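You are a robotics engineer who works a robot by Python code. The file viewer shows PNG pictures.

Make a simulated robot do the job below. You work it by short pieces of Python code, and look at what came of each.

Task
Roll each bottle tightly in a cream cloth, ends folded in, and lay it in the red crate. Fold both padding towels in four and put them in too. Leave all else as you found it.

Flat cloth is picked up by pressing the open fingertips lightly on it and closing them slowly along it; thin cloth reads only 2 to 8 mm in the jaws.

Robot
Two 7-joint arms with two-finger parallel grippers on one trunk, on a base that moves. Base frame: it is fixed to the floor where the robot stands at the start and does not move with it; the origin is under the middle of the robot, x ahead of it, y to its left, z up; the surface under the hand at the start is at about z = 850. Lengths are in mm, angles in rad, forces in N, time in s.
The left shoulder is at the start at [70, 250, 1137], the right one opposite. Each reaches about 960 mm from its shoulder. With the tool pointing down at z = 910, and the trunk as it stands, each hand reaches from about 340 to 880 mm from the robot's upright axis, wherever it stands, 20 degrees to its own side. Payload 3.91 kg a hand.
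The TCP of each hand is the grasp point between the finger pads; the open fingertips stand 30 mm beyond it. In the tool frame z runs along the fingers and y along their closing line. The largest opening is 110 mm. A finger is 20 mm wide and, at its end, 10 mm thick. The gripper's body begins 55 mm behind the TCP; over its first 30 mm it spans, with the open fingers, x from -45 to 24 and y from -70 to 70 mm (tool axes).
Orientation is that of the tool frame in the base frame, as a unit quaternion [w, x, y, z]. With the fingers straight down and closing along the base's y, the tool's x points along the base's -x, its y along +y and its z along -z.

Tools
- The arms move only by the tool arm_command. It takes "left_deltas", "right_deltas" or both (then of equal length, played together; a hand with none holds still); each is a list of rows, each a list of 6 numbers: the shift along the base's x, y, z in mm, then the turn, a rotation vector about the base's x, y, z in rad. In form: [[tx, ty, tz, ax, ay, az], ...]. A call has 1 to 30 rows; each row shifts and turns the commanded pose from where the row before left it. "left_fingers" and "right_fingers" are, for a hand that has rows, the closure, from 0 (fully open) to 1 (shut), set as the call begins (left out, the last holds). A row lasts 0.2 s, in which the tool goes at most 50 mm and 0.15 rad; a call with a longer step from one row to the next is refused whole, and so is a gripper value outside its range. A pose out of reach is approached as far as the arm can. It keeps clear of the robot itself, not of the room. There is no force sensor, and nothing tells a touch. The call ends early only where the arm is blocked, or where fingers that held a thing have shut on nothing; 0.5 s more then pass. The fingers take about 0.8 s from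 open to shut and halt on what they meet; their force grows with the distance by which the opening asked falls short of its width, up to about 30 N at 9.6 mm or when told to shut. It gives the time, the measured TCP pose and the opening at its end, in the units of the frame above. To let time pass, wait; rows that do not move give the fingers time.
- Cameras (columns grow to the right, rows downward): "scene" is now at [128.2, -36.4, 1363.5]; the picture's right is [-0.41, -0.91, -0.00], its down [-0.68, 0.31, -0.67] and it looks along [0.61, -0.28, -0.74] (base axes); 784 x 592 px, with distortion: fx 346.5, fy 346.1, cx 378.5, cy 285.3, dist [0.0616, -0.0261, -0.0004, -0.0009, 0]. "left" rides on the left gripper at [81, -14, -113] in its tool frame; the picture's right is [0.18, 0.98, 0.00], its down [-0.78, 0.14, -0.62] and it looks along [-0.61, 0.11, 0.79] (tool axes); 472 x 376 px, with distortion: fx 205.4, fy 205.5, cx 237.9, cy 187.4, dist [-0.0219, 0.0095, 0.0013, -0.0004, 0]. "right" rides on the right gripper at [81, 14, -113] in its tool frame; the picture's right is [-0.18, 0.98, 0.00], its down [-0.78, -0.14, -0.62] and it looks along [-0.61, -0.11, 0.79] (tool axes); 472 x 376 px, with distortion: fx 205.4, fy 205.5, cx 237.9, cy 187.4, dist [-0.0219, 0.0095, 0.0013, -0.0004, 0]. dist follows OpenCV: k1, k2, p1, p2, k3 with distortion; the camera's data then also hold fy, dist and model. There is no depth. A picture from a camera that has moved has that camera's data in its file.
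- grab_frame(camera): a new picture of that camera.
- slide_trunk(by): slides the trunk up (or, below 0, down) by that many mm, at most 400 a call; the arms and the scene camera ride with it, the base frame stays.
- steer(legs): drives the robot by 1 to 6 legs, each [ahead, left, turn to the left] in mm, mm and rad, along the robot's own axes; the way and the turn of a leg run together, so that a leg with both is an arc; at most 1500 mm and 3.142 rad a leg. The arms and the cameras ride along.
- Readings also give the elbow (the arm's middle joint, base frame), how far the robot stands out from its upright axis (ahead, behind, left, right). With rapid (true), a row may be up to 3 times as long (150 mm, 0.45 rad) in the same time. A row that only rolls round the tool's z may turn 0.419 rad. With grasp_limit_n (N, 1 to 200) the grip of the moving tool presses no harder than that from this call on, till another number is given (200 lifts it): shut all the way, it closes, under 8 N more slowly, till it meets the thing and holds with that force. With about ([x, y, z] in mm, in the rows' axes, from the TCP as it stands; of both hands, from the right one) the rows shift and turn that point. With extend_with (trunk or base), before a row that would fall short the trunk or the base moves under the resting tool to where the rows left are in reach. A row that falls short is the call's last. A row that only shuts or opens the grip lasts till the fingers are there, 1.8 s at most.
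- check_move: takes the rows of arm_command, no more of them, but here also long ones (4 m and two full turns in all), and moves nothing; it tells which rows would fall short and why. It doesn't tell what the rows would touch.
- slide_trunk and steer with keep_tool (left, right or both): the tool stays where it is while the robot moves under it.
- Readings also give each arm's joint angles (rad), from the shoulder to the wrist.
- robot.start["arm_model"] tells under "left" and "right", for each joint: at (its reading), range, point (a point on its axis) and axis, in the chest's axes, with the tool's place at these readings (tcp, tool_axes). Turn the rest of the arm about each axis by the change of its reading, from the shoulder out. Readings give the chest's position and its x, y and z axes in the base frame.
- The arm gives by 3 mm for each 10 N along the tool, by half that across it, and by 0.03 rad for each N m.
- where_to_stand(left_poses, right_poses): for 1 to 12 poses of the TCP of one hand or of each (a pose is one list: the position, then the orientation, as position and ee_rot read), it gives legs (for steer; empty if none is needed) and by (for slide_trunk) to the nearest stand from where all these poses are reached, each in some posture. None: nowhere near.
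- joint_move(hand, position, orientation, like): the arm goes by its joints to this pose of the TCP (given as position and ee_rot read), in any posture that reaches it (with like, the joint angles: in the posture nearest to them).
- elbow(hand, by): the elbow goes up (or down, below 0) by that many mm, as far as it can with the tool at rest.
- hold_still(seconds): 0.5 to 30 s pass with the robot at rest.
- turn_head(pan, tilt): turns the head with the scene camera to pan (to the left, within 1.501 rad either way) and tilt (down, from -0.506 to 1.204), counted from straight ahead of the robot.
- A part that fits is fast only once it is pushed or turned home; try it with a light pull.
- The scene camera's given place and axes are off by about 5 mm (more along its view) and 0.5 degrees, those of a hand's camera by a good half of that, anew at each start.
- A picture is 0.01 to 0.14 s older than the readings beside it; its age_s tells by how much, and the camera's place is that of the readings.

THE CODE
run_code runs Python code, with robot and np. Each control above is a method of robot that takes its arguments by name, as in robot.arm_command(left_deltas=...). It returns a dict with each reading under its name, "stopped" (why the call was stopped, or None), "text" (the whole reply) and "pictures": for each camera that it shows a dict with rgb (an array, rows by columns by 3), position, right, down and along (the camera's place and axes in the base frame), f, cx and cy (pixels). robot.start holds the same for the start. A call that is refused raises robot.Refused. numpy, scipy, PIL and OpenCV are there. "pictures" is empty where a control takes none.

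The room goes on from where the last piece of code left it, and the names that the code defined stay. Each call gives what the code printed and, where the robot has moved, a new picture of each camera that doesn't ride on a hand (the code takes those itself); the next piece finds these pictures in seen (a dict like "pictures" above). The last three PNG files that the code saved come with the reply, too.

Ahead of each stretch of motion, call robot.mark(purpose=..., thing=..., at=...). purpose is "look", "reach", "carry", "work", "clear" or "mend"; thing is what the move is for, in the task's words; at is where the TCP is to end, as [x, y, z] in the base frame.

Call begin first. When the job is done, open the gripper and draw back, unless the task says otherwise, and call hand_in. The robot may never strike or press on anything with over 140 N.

Request:
begin()

```text
The code runs in /workdir/runs/start0.
time_s: 0.0
left_position: [534.2, -79.3, 1053.7]
left_ee_rot: [0.0, 0.003, 1.0, -0.001]
left_finger_gap: 110.0
left_joint angles: [1.667, 0.131, -1.405, 1.566, -1.478, 1.744, -1.698]
left_elbow: [467.0, 283.0, 1179.0]
right_position: [410.1, -555.2, 1122.1]
right_ee_rot: [0.001, -0.004, 1.0, 0.003]
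right_finger_gap: 110.0
right_joint angles: [0.286, 2.035, -0.182, 1.881, 2.039, -1.55, 0.19]
right_elbow: [38.9, -609.0, 1311.1]
trunk travel left (down, up): [-572.0, 368.0]
robot x, y, heading: [-1.0, -2.7, -0.005]
stands out: [580.0, 290.0, 350.0, 690.0]
chest position: [3.7, -2.5, 1136.7]
chest axes: [[1.0, 0.0, -0.0032], [0.0, 1.0, 0.002], [0.0032, -0.002, 1.0]]
head pan, tilt: [-0.428, 0.836]
at 0 s; pictures: scene
```

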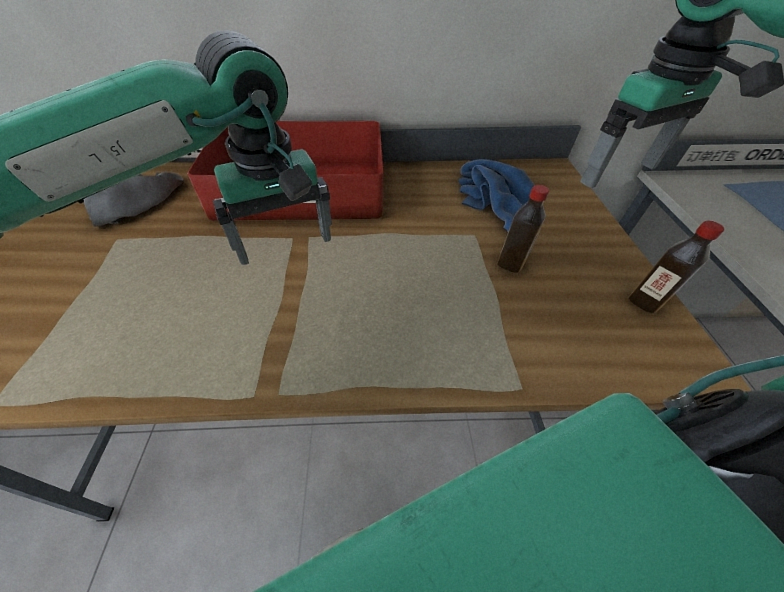

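```python
import json
print({k:v for k,v in robot.start.items() if k not in('pictures','text')})
print(robot.start['text'])
from PIL import Image
for c in ['scene','left','right']:
    r=robot.grab_frame(camera=c)
    p=r['pictures'][c]
    print(c,{k:v for k,v in p.items() if k!='rgb'})
    im=Image.fromarray(p['rgb']); im=im.resize((im.width*2,im.height*2),Image.LANCZOS); im.save(f'{c}0.png')
print([m for m in dir(robot) if not m.startswith('_')])
```

```text
{'stopped': None, 'time_s': 0.0, 'left_position': [534.2, -79.3, 1053.7], 'left_ee_rot': [0.0, 0.003, 1.0, -0.001], 'left_finger_gap': 110.0, 'left_joint angles': [1.667, 0.131, -1.405, 1.566, -1.478, 1.744, -1.698], 'left_elbow': [467.0, 283.0, 1179.0], 'right_position': [410.1, -555.2, 1122.1], 'right_ee_rot': [0.001, -0.004, 1.0, 0.003], 'right_finger_gap': 110.0, 'right_joint angles': [0.286, 2.035, -0.182, 1.881, 2.039, -1.55, 0.19], 'right_elbow': [38.9, -609.0, 1311.1], 'trunk travel left (down, up)': [-572.0, 368.0], 'robot x, y, heading': [-1.0, -2.7, -0.005], 'stands out': [580.0, 290.0, 350.0, 690.0], 'chest position': [3.7, -2.5, 1136.7], 'chest axes': [[1.0, 0.0, -0.0032], [0.0, 1.0, 0.002], [0.0032, -0.002, 1.0]], 'head pan, tilt': [-0.428, 0.836], 'arm_model': {'left': {'at': [1.66696, 0.13073, -1.40551, 1.56504, -1.47777, 1.74376, -1.69873], 'range': [[-1.15192, 2.96706], [-0.40143, 2.56563], [-2.56563, 2.56563], [0.03491, 2.51327], [-2.86234, 2.86234], [-2.00713, 2.00713], [-3.00197, 3.00197]], 'point': [[66.4, 176.7, 0.2], [66.4, 252.3, 0.0], [184.8, 268.0, 11.8], [463.3, 284.9, 42.9], [496.9, 172.0, 66.0], [526.3, -73.8, 111.1], [526.7, -74.1, 56.1]], 'axis': [[0.0, -1.0, 0.002], [-0.0992, 0.002, 0.9951], [-0.9866, -0.1305, -0.0981], [0.1192, -0.1652, -0.979], [-0.1171, 0.9768, -0.1791], [0.9927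, 0.1201, 0.0057], [-0.0065, 0.0064, 1.0]], 'slides': [False, False, False, False, False, False, False], 'tcp': [527.6, -75.0, -78.9], 'tool_axes': [[-0.9999, 0.0076, -0.0066], [0.0076, 1.0, -0.0064], [0.0065, -0.0064, -1.0]]}, 'right': {'at': [0.28588, 2.03523, -0.18099, 1.88164, 2.03837, -1.55055, 0.19024], 'range': [[-1.15192, 2.96706], [-0.40143, 2.56563], [-2.56563, 2.56563], [0.03491, 2.51327], [-2.86234, 2.86234], [-2.00713, 2.00713], [-3.00197, 3.00197]], 'point': [[66.4, -172.1, 0.9], [66.4, -247.7, 1.0], [51.1, -354.9, 52.8], [35.1, -606.6, 176.0], [154.8, -600.8, 183.6], [401.5, -551.3, 180.7], [401.9, -551.1, 125.7]], 'axis': [[0.0, -1.0, 0.002], [-0.9585, -0.0006, -0.2851], [-0.1277, -0.8932, 0.4311], [-0.0782, 0.4424, 0.8934], [0.9804, 0.1967, -0.0116], [0.1967, -0.9805, -0.0017], [0.0082, 0.0034, -1.0]], 'slides': [False, False, False, False, False, False, False], 'tcp': [403.0, -550.7, -9.3], 'tool_axes': [[-0.9999, -0.0077, -0.0082], [-0.0077, 1.0, 0.0033], [0.0082, 0.0034, -1.0]]}}}
time_s: 0.0
left_position: [534.2, -79.3, 1053.7]
left_ee_rot: [0.0, 0.003, 1.0, -0.001]
left_finger_gap: 110.0
left_joint angles: [1.667, 0.131, -1.405, 1.566, -1.478, 1.744, -1.698]
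left_elbow: [467.0, 283.0, 1179.0]
right_position: [410.1, -555.2, 1122.1]
right_ee_rot: [0.001, -0.004, 1.0, 0.003]
right_finger_gap: 110.0
right_joint angles: [0.286, 2.035, -0.182, 1.881, 2.039, -1.55, 0.19]
right_elbow: [38.9, -609.0, 1311.1]
trunk travel left (down, up): [-572.0, 368.0]
robot x, y, heading: [-1.0, -2.7, -0.005]
stands out: [580.0, 290.0, 350.0, 690.0]
chest position: [3.7, -2.5, 1136.7]
chest axes: [[1.0, 0.0, -0.0032], [0.0, 1.0, 0.002], [0.0032, -0.002, 1.0]]
head pan, tilt: [-0.428, 0.836]
scene {'position': array([ 128.2,  -36.4, 1363.5]), 'right': array([-4.144e-01, -9.101e-01, -5.000e-04]), 'down': array([-0.6772,  0.3088, -0.6679]), 'along': array([ 0.608 , -0.2764, -0.7443]), 'f': 346.5, 'cx': 378.5, 'cy': 285.3, 'fy': 346.1, 'dist': array([ 0.0616, -0.0261, -0.0004, -0.0009,  0.    ]), 'model': 'radial', 'age_s': 0.05}
left {'position': array([ 453.8,  -93.2, 1167.8]), 'right': array([-0.1702,  0.9854, -0.0014]), 'down': array([0.7771, 0.1351, 0.6146]), 'along': array([ 0.6058,  0.1035, -0.7888]), 'f': 205.4, 'cx': 237.9, 'cy': 187.4, 'fy': 205.5, 'dist': array([-0.0219,  0.0095,  0.0013, -0.0004,  0.    ]), 'model': 'radial', 'age_s': 0.021}
right {'position': array([ 328.1, -541.9, 1234.2]), 'right': array([0.1711, 0.9852, 0.0081]), 'down': array([ 0.776 , -0.1399,  0.6149]), 'along': array([ 0.607 , -0.099 , -0.7886]), 'f': 205.4, 'cx': 237.9, 'cy': 187.4, 'fy': 205.5, 'dist': array([-0.0219,  0.0095,  0.0013, -0.0004,  0.    ]), 'model': 'radial', 'age_s': 0.031}
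['Refused', 'start']
at 0 s; pictures: scene0.png, left0.png, right0.png
```

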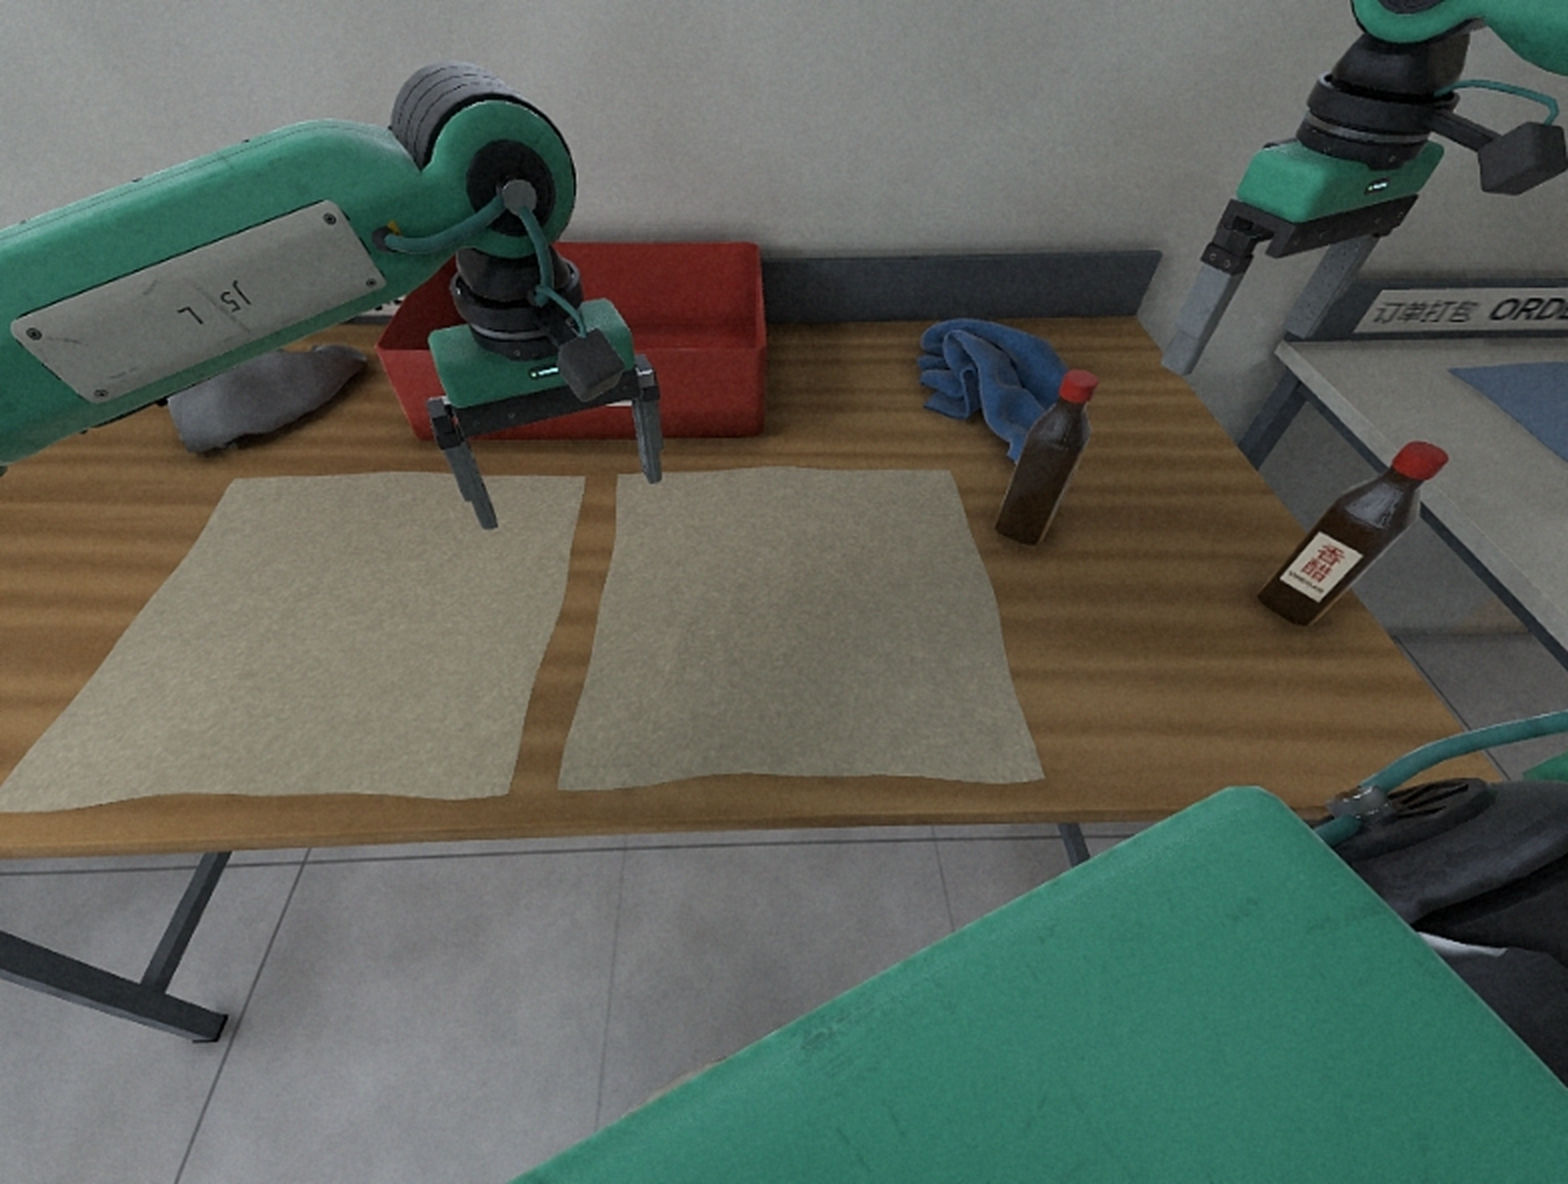

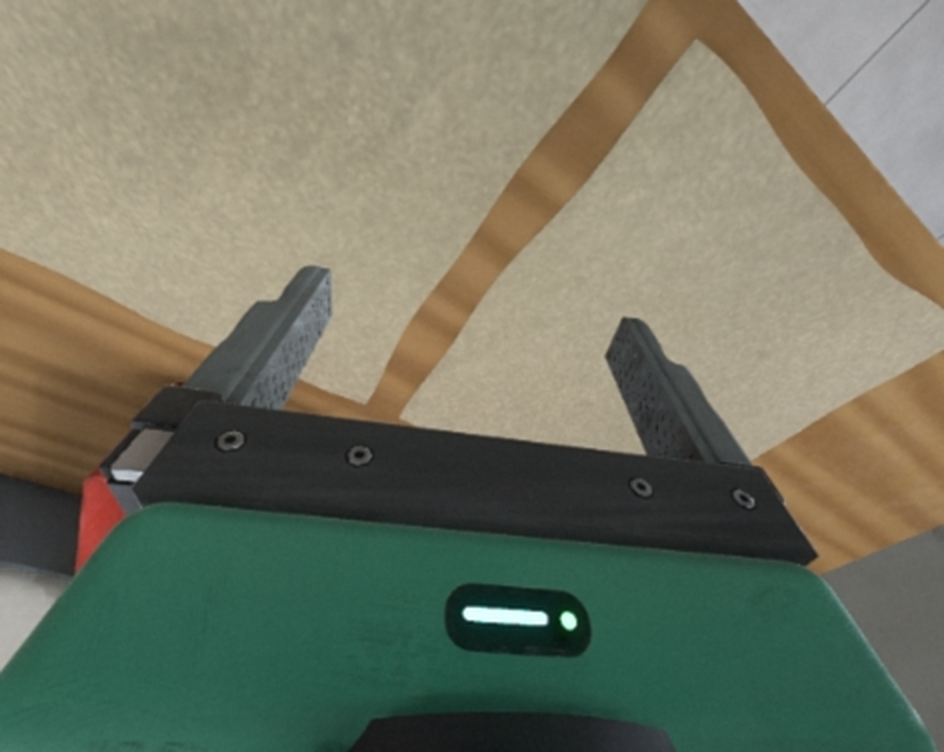

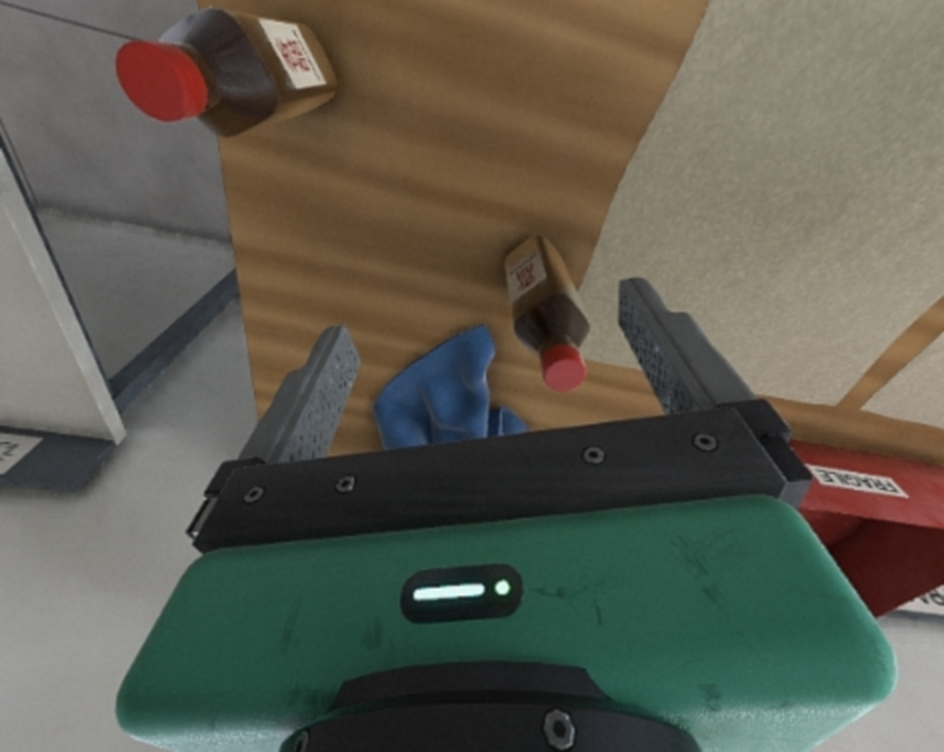

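```python
import cv2, numpy as np
from PIL import Image, ImageDraw
from scipy.spatial.transform import Rotation as Rot
def cam_K(p): return np.array([[p['f'],0,p['cx']],[0,p.get('fy',p['f']),p['cy']],[0,0,1.]])
def cam_R(p):
    R=np.array([p['right'],p['down'],p['along']],float)
    U,S,V=np.linalg.svd(R); return U@V
def ray(p,u,v):
    x=cv2.undistortPoints(np.array([[[u,v]]],float),cam_K(p),np.array(p['dist'],float)).ravel()
    d=cam_R(p).T@np.array([x[0],x[1],1.]); return d/np.linalg.norm(d)
def bp(p,u,v,z=850.):
    d=ray(p,u,v); o=np.array(p['position'],float); return o+d*(z-o[2])/d[2]
def proj(p,P):
    P=np.atleast_2d(np.array(P,float)); X=(P-np.array(p['position']))@cam_R(p).T
    x=X[:,0]/X[:,2]; y=X[:,1]/X[:,2]; k1,k2,p1,p2,k3=p['dist']; r2=x*x+y*y
    f=1+k1*r2+k2*r2*r2+k3*r2**3
    xd=x*f+2*p1*x*y+p2*(r2+2*x*x); yd=y*f+p1*(r2+2*y*y)+2*p2*x*y
    uv=np.stack([xd*p['f']+p['cx'],yd*p.get('fy',p['f'])+p['cy']],1)
    uv[(X[:,2]<=1)|(r2>3.2)]=-1e4
    return uv
def tri(obs):
    A=np.zeros((3,3));b=np.zeros(3)
    for p,u,v in obs:
        d=ray(p,u,v);M=np.eye(3)-np.outer(d,d);A+=M;b+=M@np.array(p['position'])
    X=np.linalg.solve(A,b)
    return X,[float(np.linalg.norm(np.cross(X-np.array(p['position']),ray(p,u,v)))) for p,u,v in obs]
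S0=robot.grab_frame(camera='scene')['pictures']['scene'];L0=robot.grab_frame(camera='left')['pictures']['left'];R0=robot.grab_frame(camera='right')['pictures']['right']
pts={'c1 FL':(232,479),'c1 FR':(585,477),'c1 NR':(509,795),'c1 NL':(0,812),'c2 FL':(617,474),'c2 FR':(950,471),'c2 NR':(1044,779),'c2 NL':(558,790),'edge L':(0,850),'edge M':(800,820),'edge R':(1280,803),'tab FR':(1137,317),'tab R':(1500,775),'crate bl':(418,438),'crate br':(762,436),'b1':(1020,535),'b2':(1290,610)}
for k,(u,v) in pts.items(): print(k,bp(S0,u/2-.25,v/2-.25).round())
print(tri([(S0,585/2,477/2),(L0,401/2,420/2)]))
print(tri([(S0,617/2,474/2),(L0,367/2,403/2),(R0,838/2,403/2)]))
print(tri([(S0,509/2,795/2),(L0,697/2,39/2)]))
print('cap1',tri([(S0,1080/2,379/2),(R0,565/2,373/2)]))
print('cap2',tri([(S0,1425/2,455/2),(R0,150/2,80/2)]))
```

```text
c1 FL [910. 241. 850.]
c1 FR [ 758. -109.  850.]
c1 NR [417.  41. 850.]
c1 NL [561. 380. 850.]
c2 FL [ 748. -144.  850.]
c2 FR [ 596. -490.  850.]
c2 NR [ 258. -340.  850.]
c2 NL [405.   6. 850.]
edge L [528. 374. 850.]
edge M [ 306. -152.  850.]
edge R [ 172. -487.  850.]
tab FR [ 768. -928.  850.]
tab R [ 120. -658.  850.]
crate bl [906.  50. 850.]
crate br [ 744. -323.  850.]
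b1 [ 481. -495.  850.]
b2 [ 299. -655.  850.]
(array([ 853.73210188, -123.97292288,  769.91947493]), [3.152811464816619, 3.152811464816591])
(array([ 743.43474887, -148.58856247,  856.78507401]), [6.304188352548486, 6.66960311820154, 0.46229075019859156])
(array([420.73686156,  41.02679263, 841.24749511]), [1.0147461709080456, 1.014746170907944])
cap1 (array([ 497.41333947, -511.26305759, 1021.84835251]), [2.36708962168176, 2.3670896216819397])
cap2 (array([ 310.30529239, -682.65367504, 1013.13432613]), [0.7732572490286944, 0.7732572490286047])
at 0 s; pictures: none, as the robot has not moved
```

```python
TH=-0.397
Uv=np.array([np.cos(TH),np.sin(TH),0]);Vv=np.array([-np.sin(TH),np.cos(TH),0]);Zv=np.array([0,0,1.])
RT=np.stack([Uv,Vv,Zv],1)
def W(u,v=None,z=None):
    if v is None: return RT@np.array(u,float)
    return RT@np.array([u,v,z],float)
def T(P): return np.array(P,float)@RT
def ortho(p,u0,u1,v0,v1,z=850,s=1.0,name=None,grid=50,gain=1.0):
    us=np.arange(u1,u0,-1/s); vs=np.arange(v1,v0,-1/s)
    UU,VV=np.meshgrid(us,vs,indexing='ij')
    P=np.stack([UU.ravel(),VV.ravel(),np.full(UU.size,z)],1)@RT.T
    uv=proj(p,P).astype(np.float32).reshape(len(us),len(vs),2)
    im=cv2.remap(p['rgb'],uv[...,0],uv[...,1],cv2.INTER_CUBIC)
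    im=np.clip(im*gain,0,255).astype(np.uint8)
    if grid:
        ov=im.copy()
        for u in range(int(np.ceil(u0/grid))*grid,int(u1)+1,grid):
            y=int(round((u1-u)*s)); cv2.line(ov,(0,y),(im.shape[1],y),(0,255,255),1)
        for v in range(int(np.ceil(v0/grid))*grid,int(v1)+1,grid):
            x=int(round((v1-v)*s)); cv2.line(ov,(x,0),(x,im.shape[0]),(0,255,255),1)
        im=cv2.addWeighted(im,0.78,ov,0.22,0)
        for u in range(int(np.ceil(u0/grid))*grid,int(u1)+1,grid):
            y=int(round((u1-u)*s)); cv2.putText(im,str(u),(2,y-2),0,0.4,(255,255,0),1)
        for v in range(int(np.ceil(v0/grid))*grid,int(v1)+1,grid):
            x=int(round((v1-v)*s)); cv2.putText(im,str(v),(x+2,12),0,0.36,(255,255,0),1)
    if name: Image.fromarray(im).save(name)
    return im
def crop(p,x0,y0,x1,y1,s,name,gain=1.0):
    im=Image.fromarray(np.clip(p['rgb'][y0:y1,x0:x1]*float(gain),0,255).astype(np.uint8)); im=im.resize((int(im.width*s),int(im.height*s)),Image.LANCZOS); im.save(name)
ortho(S0,250,1200,-750,900,850,1.0,'o.png')
crop(S0,440,140,740,330,5,'c.png',1.3)
crop(R0,30,0,330,240,4,'d.png',1.3)
```

```text
at 0 s; pictures: o.png, c.png, d.png
```

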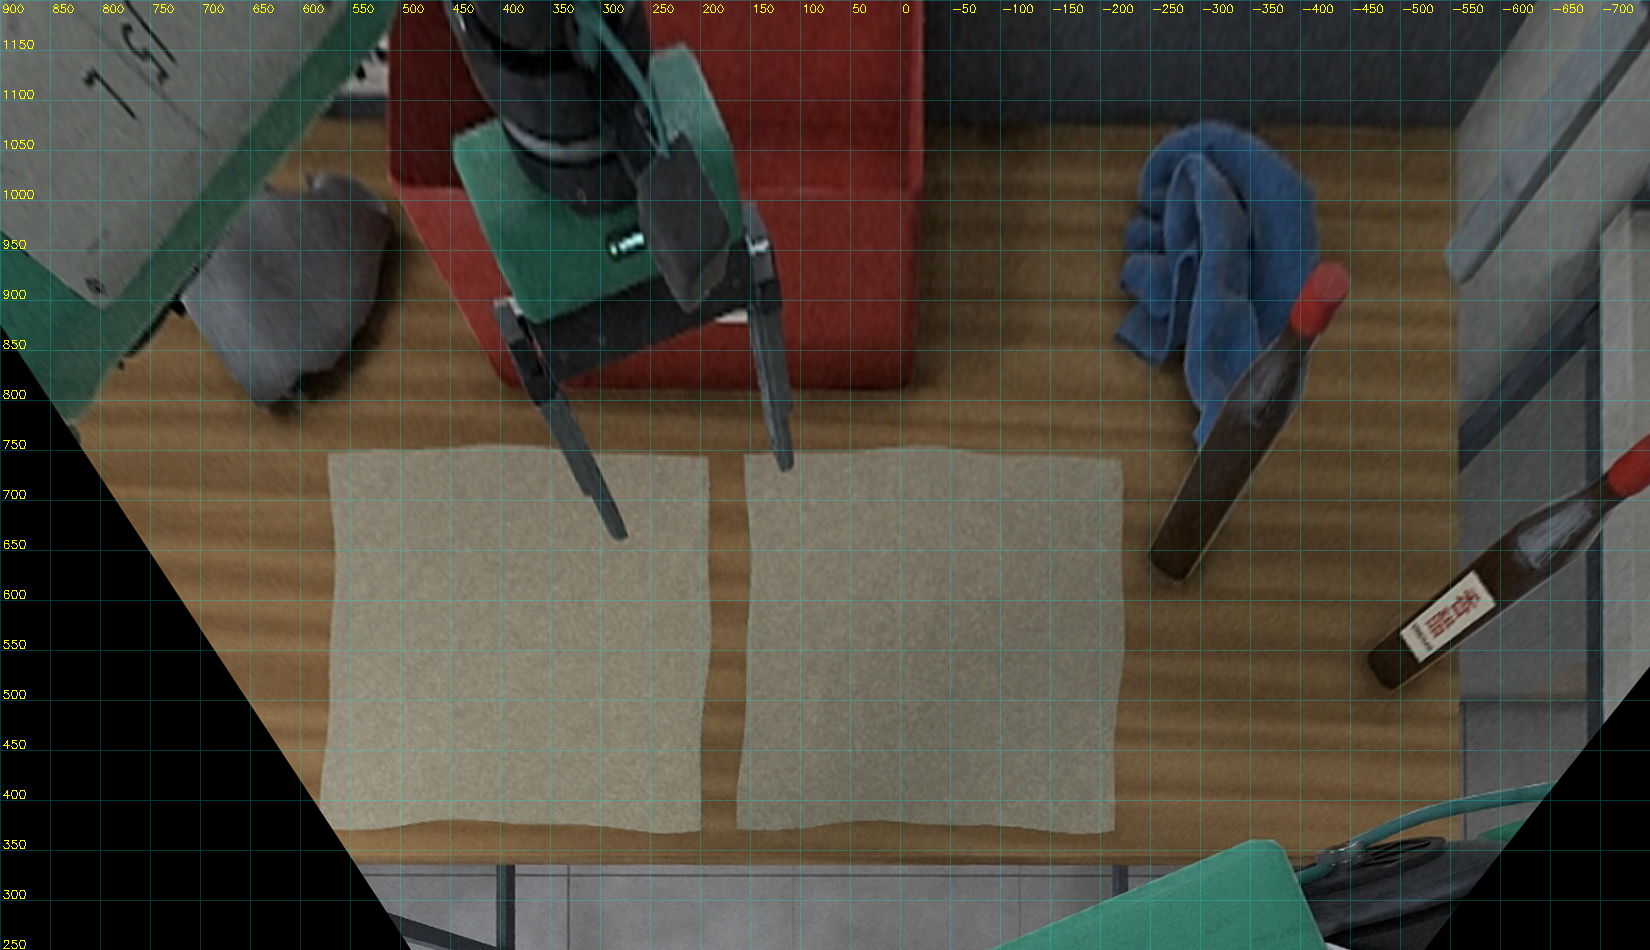

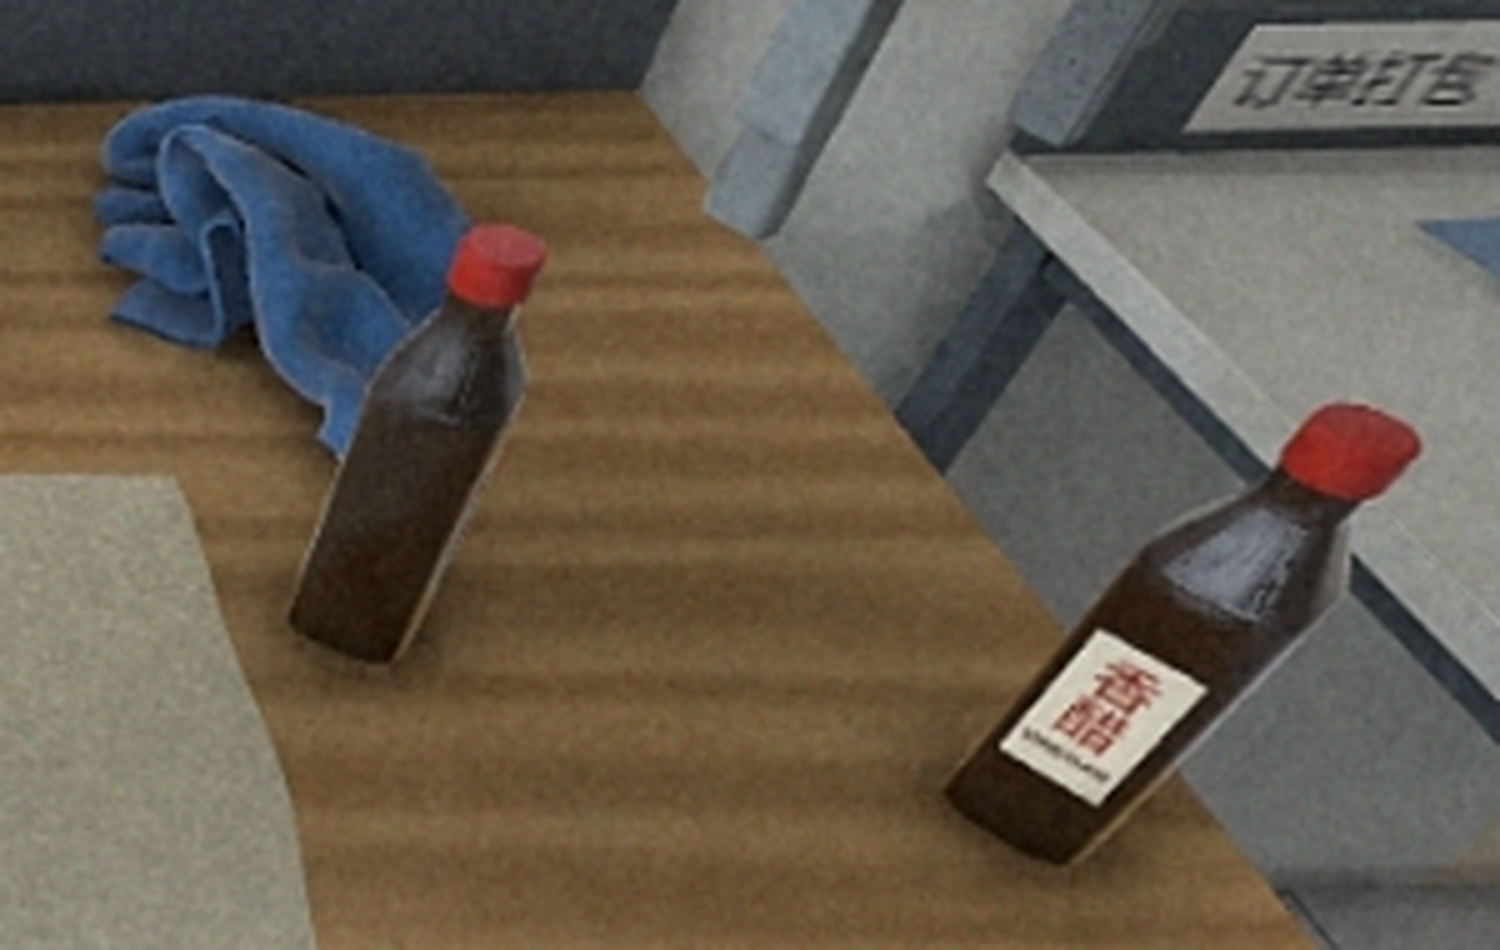

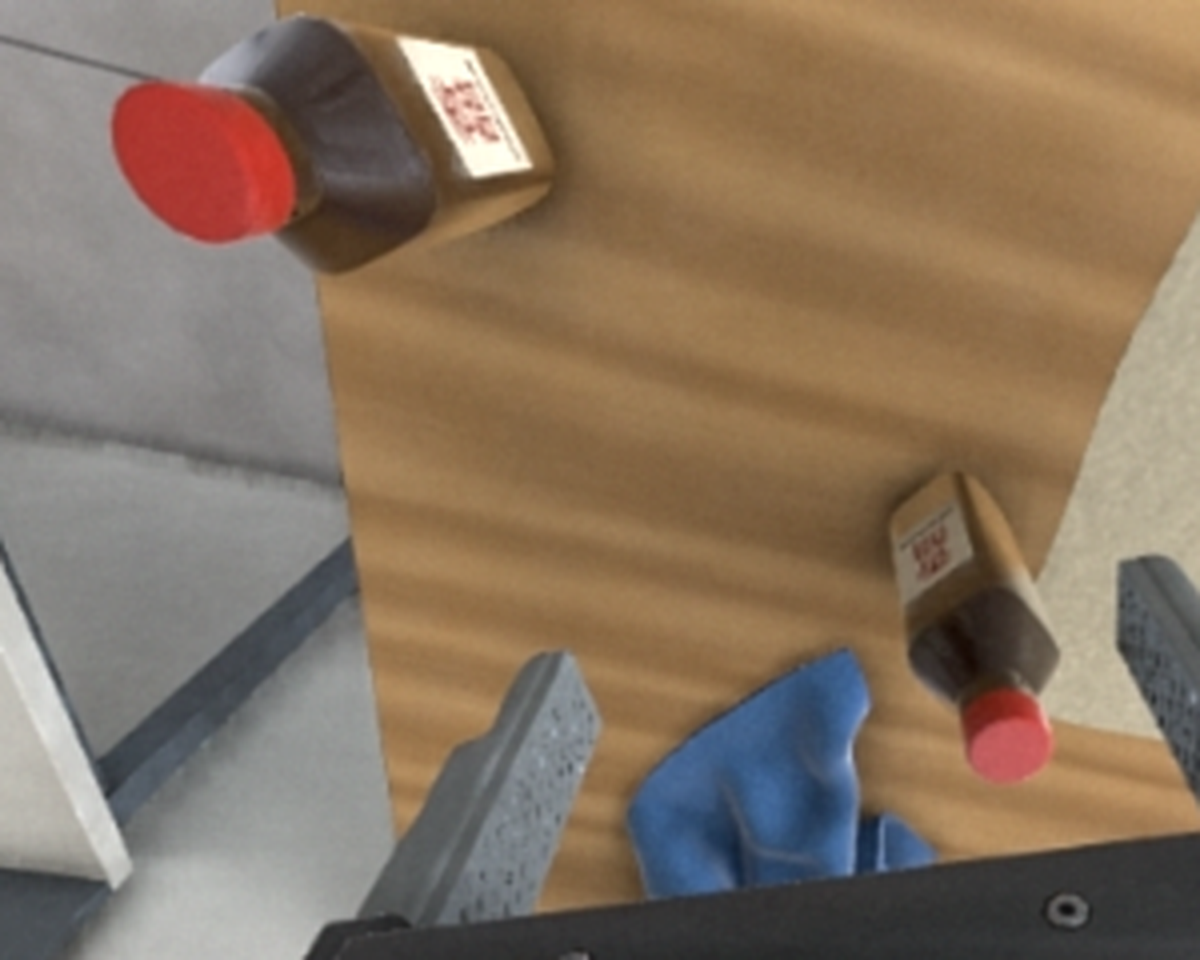

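```python
def b2(u,v,z): return T(bp(S0,u/2-.25,v/2-.25,z)).round()
print('leg foot',b2(218,1035,0),'bar',b2(150,985,150),b2(215,855,150),b2(1075,850,150))
for z in (930,940,950,960,970):
    print(z,'rimFL',b2(378,349,z),'rimFR',b2(767,349,z),'rimBR',b2(759,243,z))
print('floor back',b2(700,322,853), 'bottom front',b2(420,438,850),b2(762,436,850))
# bottles: base corners
def sc(x,y): return (440+x/5-.4,140+y/5-.4)
def rc(x,y): return (30+x/4-.375,y/4-.375)
print('cap1',T(tri([(S0,*sc(505,245)),(R0,*rc(1010,745))])[0]),tri([(S0,*sc(505,245)),(R0,*rc(1010,745))])[1])
print('cap2',T(tri([(S0,*sc(1368,432)),(R0,*rc(183,163))])[0]),tri([(S0,*sc(1368,432)),(R0,*rc(183,163))])[1])
for n,pp in {'b1':[(291,622),(385,662),(405,650)],'b2':[(945,793),(1055,866),(1080,852)]}.items():
    print(n,[T(bp(S0,*sc(*q),850)).round() for q in pp])
for n,pp in {'b1':[(890,520),(952,472),(975,480)],'b2':[(495,52),(553,175),(545,200)]}.items():
    print(n,'R',[T(bp(R0,*rc(*q),850)).round() for q in pp])
# label corners of bottle 2
for a,b in [((1100,630),(450,178)),((1208,690),(397,37)),((1098,805),(472,48)),((999,748),(532,168))]:
    X,e=tri([(S0,*sc(*a)),(R0,*rc(*b))]);print(T(X).round(1),np.round(e,1))
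print('towel tip',tri([(S0,*sc(320,440)),(R0,*rc(850,648))]))
```

```text
leg foot [374. 880.   0.] bar [416. 916. 150.] [607. 914. 150.] [ 564. -539.  150.]
930 rimFL [877. 429. 930.] rimFR [870. -17. 930.] rimBR [1152.  -17.  930.]
940 rimFL [860. 419. 940.] rimFR [853. -17. 940.] rimBR [1129.  -16.  940.]
950 rimFL [842. 410. 950.] rimFR [836. -16. 950.] rimBR [1105.  -15.  950.]
960 rimFL [825. 400. 960.] rimFR [819. -15. 960.] rimBR [1082.  -15.  960.]
970 rimFL [808. 391. 970.] rimFR [802. -14. 970.] rimBR [1058.  -14.  970.]
floor back [1076.   71.  853.] bottom front [816. 394. 850.] [811. -10. 850.]
cap1 [ 655.72568724 -279.91244396 1023.06162092] [1.4389599660053514, 1.4389599660053853]
cap2 [ 549.581021   -507.46873398 1016.57059012] [1.0485212182299484, 1.0485212182299373]
b1 [array([ 645., -249.,  850.]), array([ 621., -281.,  850.]), array([ 627., -291.,  850.])]
b2 [array([ 546., -468.,  850.]), array([ 510., -489.,  850.]), array([ 517., -502.,  850.])]
b1 R [array([ 658., -308.,  850.]), array([ 629., -286.,  850.]), array([ 630., -274.,  850.])]
b2 R [array([ 520., -492.,  850.]), array([ 552., -471.,  850.]), array([ 561., -474.,  850.])]
[ 551.7 -481.3  929.8] [0.2 0.2]
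[ 519.8 -493.8  933.8] [1.5 1.5]
[ 519.  -492.9  875.1] [1.3 1.3]
[ 548.1 -473.8  873.8] [1.9 1.9]
towel tip (array([ 574.87496292, -565.70152106,  846.55194673]), [15.177927052614617, 15.177927052614487])
at 0 s; pictures: none, as the robot has not moved
```

```python
ST=dict(robot.start)
def upd(r):
    global ST
    for k,v in r.items():
        if k not in('pictures',): ST[k]=v
    return r
def drive_to(u,v,th=TH,**kw):
    x,y,h=ST['robot x, y, heading']; P=W(u,v,0); d=np.array([P[0]-x,P[1]-y]); t=th-h
    c,s=np.cos(h),np.sin(h); dl=np.array([c*d[0]+s*d[1],-s*d[0]+c*d[1]])
    if abs(t)>1e-4:
        V=np.array([[np.sin(t)/t,-(1-np.cos(t))/t],[(1-np.cos(t))/t,np.sin(t)/t]]); dl=np.linalg.solve(V,dl)
    r=upd(robot.steer(legs=[[float(dl[0]),float(dl[1]),float(t)]],**kw))
    x,y,h=ST['robot x, y, heading']; print('base',T([x,y,0]).round(1)[:2],round(h-TH,4),r['stopped'])
    return r
def snap(c='scene'): return robot.grab_frame(camera=c)['pictures'][c]
robot.mark(purpose='reach',thing='first bottle',at=W(640,-270,930).tolist())
r=drive_to(50,-31)
r=upd(robot.turn_head(pan=0.0,tilt=0.95))
print(r['text'])
S1=snap();R1=snap('right');L1=snap('left')
ortho(S1,250,1200,-750,900,850,1.0,'o.png')
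crop(R1,0,0,472,376,2,'d.png')
```

```text
base [ 51.8 -29.5] 0.009 None
time_s: 2.9
left_position: [500.5, -317.9, 1054.4]
left_ee_rot: [0.0, 0.195, 0.981, -0.001]
left_finger_gap: 110.0
left_joint angles: [1.669, 0.131, -1.405, 1.566, -1.477, 1.745, -1.7]
left_elbow: [574.1, 41.9, 1179.1]
right_position: [206.6, -713.0, 1122.4]
right_ee_rot: [0.001, 0.187, 0.982, 0.004]
right_finger_gap: 110.0
right_joint angles: [0.284, 2.035, -0.18, 1.881, 2.04, -1.552, 0.19]
right_elbow: [-157.0, -623.9, 1311.0]
trunk travel left (down, up): [-572.0, 368.0]
robot x, y, heading: [36.4, -47.2, -0.388]
stands out: [580.0, 290.0, 350.0, 690.0]
chest position: [37.6, -47.7, 1136.6]
chest axes: [[0.9267, -0.3758, -0.0032], [0.3758, 0.9267, 0.002], [0.0022, -0.0031, 1.0]]
head pan, tilt: [-0.002, 0.948]
at 3 s; pictures: scene, o.png, d.png
```

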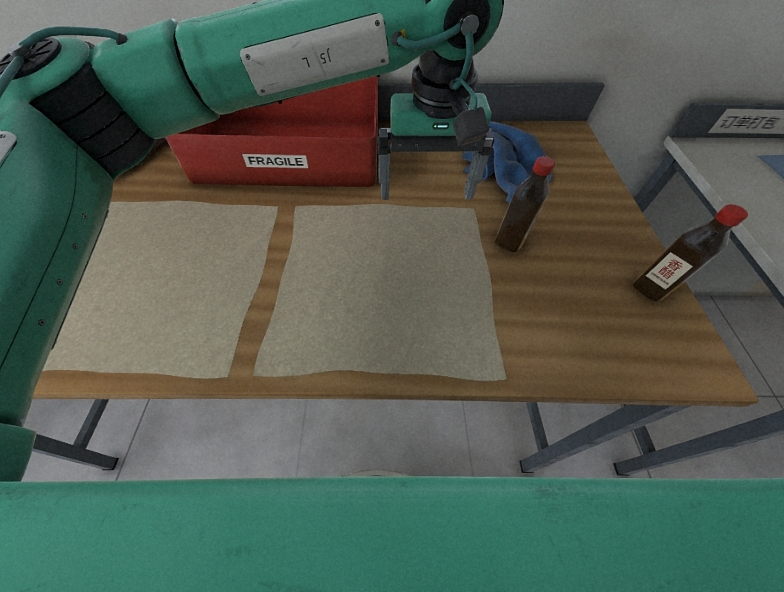

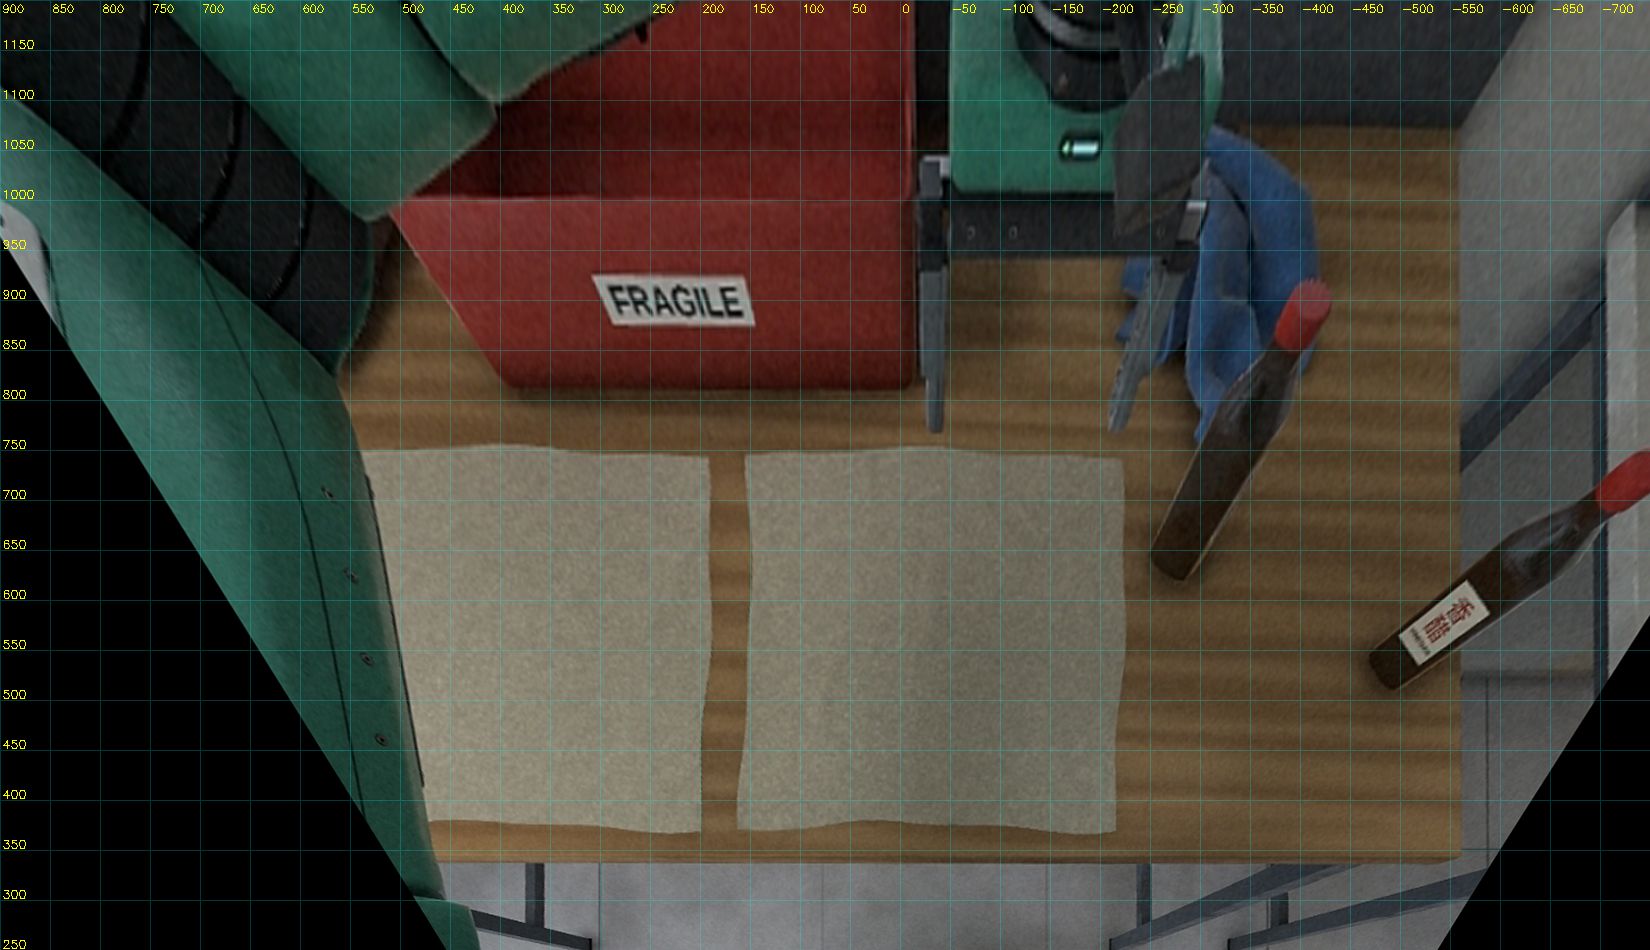

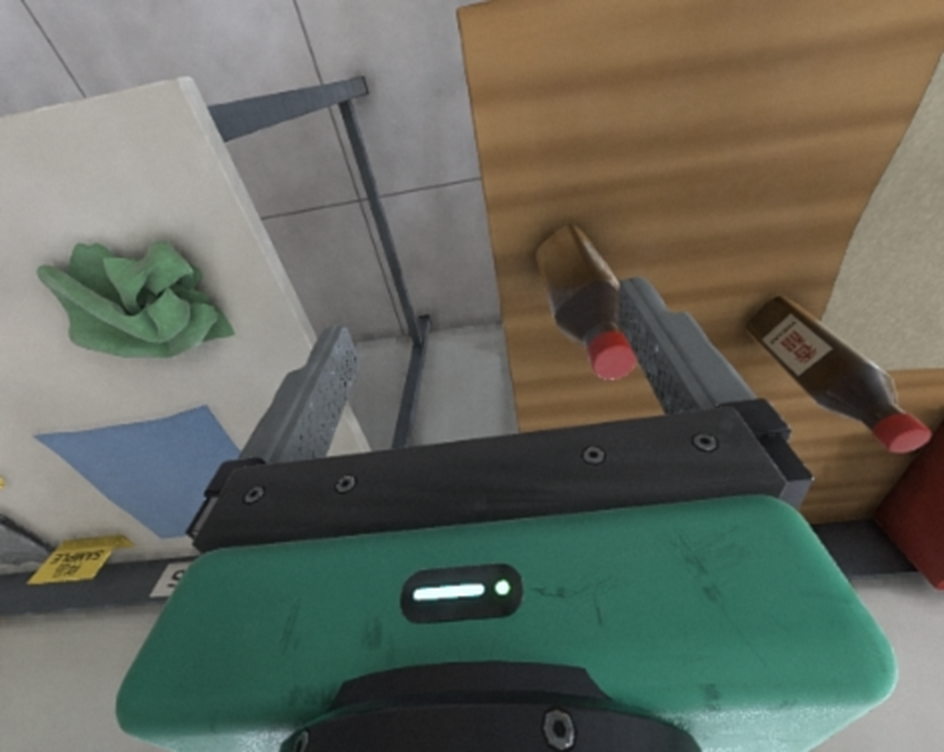

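```python
AM=robot.start['arm_model']
R0m=np.diag([-1.,1,-1])
def ori(yaw=0,pitch=0,side=0,roll=0):
    "table-frame tool rotation; degrees"
    return (Rot.from_euler('z',yaw,degrees=True)*Rot.from_euler('x',side,degrees=True)*Rot.from_euler('y',-pitch,degrees=True)).as_matrix()@R0m@Rot.from_euler('z',roll,degrees=True).as_matrix()
def q2R(q): return Rot.from_quat([q[1],q[2],q[3],q[0]]).as_matrix()
def R2q(R):
    q=Rot.from_matrix(R).as_quat(); return [q[3],q[0],q[1],q[2]]
def cur(h): return T(ST[h+'_position']), RT.T@q2R(ST[h+'_ee_rot'])
def fk(h,q):
    m=AM[h]; R=np.eye(3); t=np.zeros(3); pts=[]
    for i in range(7):
        a=np.array(m['axis'][i]);a/=np.linalg.norm(a); p=np.array(m['point'][i]); pts.append(R@p+t)
        Ri=Rot.from_rotvec(a*(q[i]-m['at'][i])).as_matrix(); t=R@(p-Ri@p)+t; R=R@Ri
    C=np.array(ST['chest axes']).T; c=np.array(ST['chest position'])
    P=T(c+C@(R@np.array(m['tcp'])+t)); Rr=RT.T@C@R@np.array(m['tool_axes']).T
    return P,Rr,[T(c+C@x) for x in pts]
from scipy.optimize import least_squares
def ik(h,P,R,q0,w=0.02):
    rg=np.array(AM[h]['range']); q0=np.clip(q0,rg[:,0]+1e-3,rg[:,1]-1e-3)
    def f(q):
        p,r,_=fk(h,q); return np.r_[(p-P)/100,Rot.from_matrix(r@R.T).as_rotvec(),w*(q-q0)]
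    s=least_squares(f,q0,bounds=(rg[:,0],rg[:,1])); e=f(s.x)
    return s.x,np.linalg.norm(e[:3])*100,np.linalg.norm(e[3:6])
def show():
    for h in('left','right'):
        P,R=cur(h); print(h,P.round(1),'z-axis',R[:,2].round(2),'y-axis',R[:,1].round(2),'gap',ST[h+'_finger_gap'],'q',np.round(ST[h+'_joint angles'],2),'elb',T(ST[h+'_elbow']).round())
from scipy.spatial.transform import Slerp
from scipy.interpolate import PchipInterpolator
def sample(start,wps,n=None,vmax=40,wmax=0.13,ease=True):
    "smooth path through waypoints; returns list of poses"
    Ps=np.array([start[0]]+[np.array(w[0],float) for w in wps]); Rs=[start[1]]+[w[1] for w in wps]
    c=[max(np.linalg.norm(Ps[i+1]-Ps[i])/vmax,Rot.from_matrix(Rs[i+1]@Rs[i].T).magnitude()/wmax,0.05) for i in range(len(wps))]
    return Ps,Rs,np.array(c)
def make_rows(paths,vmax=40,wmax=0.13,n=None,starts=None,lin=False):
    d={h:sample((starts or {}).get(h) or cur(h),w,vmax=vmax,wmax=wmax) for h,w in paths.items()}
    same=len({len(x[2]) for x in d.values()})==1
    if same:
        cm=np.max([x[2] for x in d.values()],0); d={h:(x[0],x[1],cm) for h,x in d.items()}
    N=n or int(np.ceil(max(x[2].sum() for x in d.values())))
    while True:
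        out={};ok=True;poses={}
        s=np.linspace(0,1,N+1)
        if N>=4: s=0.65*s+0.35*(0.5-0.5*np.cos(np.pi*s))
        for h,(Ps,Rs,c) in d.items():
            k=np.r_[0,np.cumsum(c)]/c.sum(); k[-1]=1; ss=np.clip(s,0,1)
            if lin or len(k)==2: pp=np.stack([np.interp(ss,k,Ps[:,j]) for j in range(3)],1)
            else: pp=PchipInterpolator(k,Ps)(ss)
            rr=Slerp(k,Rot.from_matrix(np.array(Rs)))(ss)
            rows=[np.r_[RT@(pp[i+1]-pp[i]),RT@(rr[i+1]*rr[i].inv()).as_rotvec()] for i in range(N)]
            if max(np.linalg.norm(r[:3]) for r in rows)>49.5 or max(np.linalg.norm(r[3:]) for r in rows)>0.148: ok=False
            out[h]=[[float(x) for x in r] for r in rows]; poses[h]=(pp,rr.as_matrix())
        if ok: return out,poses
        N+=1
def chk(paths,**kw):
    rows,_=make_rows(paths,**kw); N=len(next(iter(rows.values())))
    if N>30:
        k=int(np.ceil(N/30)); 
        def comb(rs):
            o=[]
            for i in range(0,N,k):
                t=np.sum([r[:3] for r in rs[i:i+k]],0); R=Rot.identity()
                for r in rs[i:i+k]: R=Rot.from_rotvec(r[3:])*R
                o.append([float(x) for x in np.r_[t,R.as_rotvec()]])
            return o
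        rows={h:comb(r) for h,r in rows.items()}
    r=robot.check_move(**{h+'_deltas':v for h,v in rows.items()}); print(N,'rows:',r['text'][:900]); return r
def g2c(g): return float(np.clip(1-g/110,0,1))
def go(paths,gap=None,force=None,quiet=False,extra=None,**kw):
    rows,_=make_rows(paths,**kw); N=len(next(iter(rows.values())))
    for i in range(0,N,30):
        a={h+'_deltas':v[i:i+30] for h,v in rows.items()}
        if gap:
            for h,g in gap.items(): a[h+'_fingers']=g2c(g)
        if force: a['grasp_limit_n']=force
        if extra: a.update(extra)
        r=upd(robot.arm_command(**a))
        if r['stopped']: print('STOPPED',r['stopped']); break
    if not quiet:
        for h,w in paths.items():
            P,R=cur(h); print(h,N,'rows ->',P.round(1),'err',(P-np.array(w[-1][0])).round(1),round(float(Rot.from_matrix(R@w[-1][1].T).magnitude()),3),'gap',ST[h+'_finger_gap'])
    return r
def grip(gap,force=None,n=1):
    a={}
    for h,g in gap.items(): a[h+'_deltas']=[[0]*6]*n; a[h+'_fingers']=g2c(g)
    if force: a['grasp_limit_n']=force
    r=upd(robot.arm_command(**a)); print({h:(ST[h+'_finger_gap'],cur(h)[0].round(1)) for h in gap},r['stopped']); return r
def mark(p,t,at): robot.mark(purpose=p,thing=t,at=[float(x) for x in W(at)])
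show()
print(fk('right',ST['right_joint angles'])[0],fk('left',ST['left_joint angles'])[0])
X,e=tri([(S0,*sc(505,245)),(R0,*rc(1010,745)),(R1,907/2,435/2),(S1,544,161.5)]);print(T(X),e)
X,e=tri([(S0,*sc(1368,432)),(R0,*rc(183,163)),(R1,613/2,360/2),(S1,734,212)]);print(T(X),e)
def draw(p,polys,box,s,name,gain=1.2):
    x0,y0,x1,y1=box
    im=Image.fromarray(np.clip(p['rgb'][y0:y1,x0:x1]*float(gain),0,255).astype(np.uint8)); im=im.resize((int(im.width*s),int(im.height*s)),Image.LANCZOS)
    d=ImageDraw.Draw(im)
    for P in polys:
        uv=(proj(p,np.array(P)@RT.T)-[x0,y0]+0.5)*s
        if len(uv)==1: d.ellipse([uv[0,0]-3,uv[0,1]-3,uv[0,0]+3,uv[0,1]+3],outline=(0,255,0))
        else: d.line([tuple(x) for x in uv],fill=(0,255,0),width=1)
    if name: im.save(name)
    return im
def botwire(c,yaw,w=44,z0=850,hb=112,H=170):
    a=np.radians(yaw+45+np.arange(5)*90); r=w/np.sqrt(2)-2
    o=[[(c[0]+r*np.cos(t),c[1]+r*np.sin(t),z) for t in a] for z in(z0,z0+hb)]
    o+=[[o[0][i],o[1][i]] for i in range(4)]
    o.append([(c[0]+14*np.cos(t),c[1]+14*np.sin(t),z0+H) for t in np.linspace(0,6.3,20)]); return o
wire=botwire((655,-280),-37)+botwire((549,-505),31)
ims=[draw(S1,wire,(470,140,770,320),3,None),draw(R0,wire,(40,0,340,210),3,None),draw(R1,wire,(250,90,470,240),3.6,None)]
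def stack(ims,name,horiz=False):
    if horiz:
        o=Image.new('RGB',(sum(i.width for i in ims),max(i.height for i in ims)));x=0
        for i in ims:o.paste(i,(x,0));x+=i.width
    else:
        o=Image.new('RGB',(max(i.width for i in ims),sum(i.height for i in ims)));y=0
        for i in ims:o.paste(i,(0,y));y+=i.height
    o.save(name)
stack(ims,'c.png')
```

```text
left [ 584.5  -99.7 1054.4] z-axis [ 0. -0. -1.] y-axis [-0.  1. -0.] gap 110.0 q [ 1.67  0.13 -1.4   1.57 -1.48  1.74 -1.7 ] elb [ 513.  261. 1179.]
right [ 466.2 -577.7 1122.4] z-axis [ 0.    0.01 -1.  ] y-axis [-0.02  1.    0.01] gap 110.0 q [ 0.28  2.04 -0.18  1.88  2.04 -1.55  0.19] elb [  96. -636. 1311.]
[ 462.4136139  -575.15093721 1124.65163964] [ 581.05668108  -97.86849788 1056.97361757]
[ 655.28342111 -279.54343057 1022.91800296] [1.2641724207647582, 1.7521190422480561, 1.1969402335975636, 1.8470101618562145]
[ 547.38554024 -503.5217614  1020.10311523] [1.8498356707724677, 2.197167456761918, 3.642206800241451, 3.6140288810395287]
at 3 s; pictures: c.png
```

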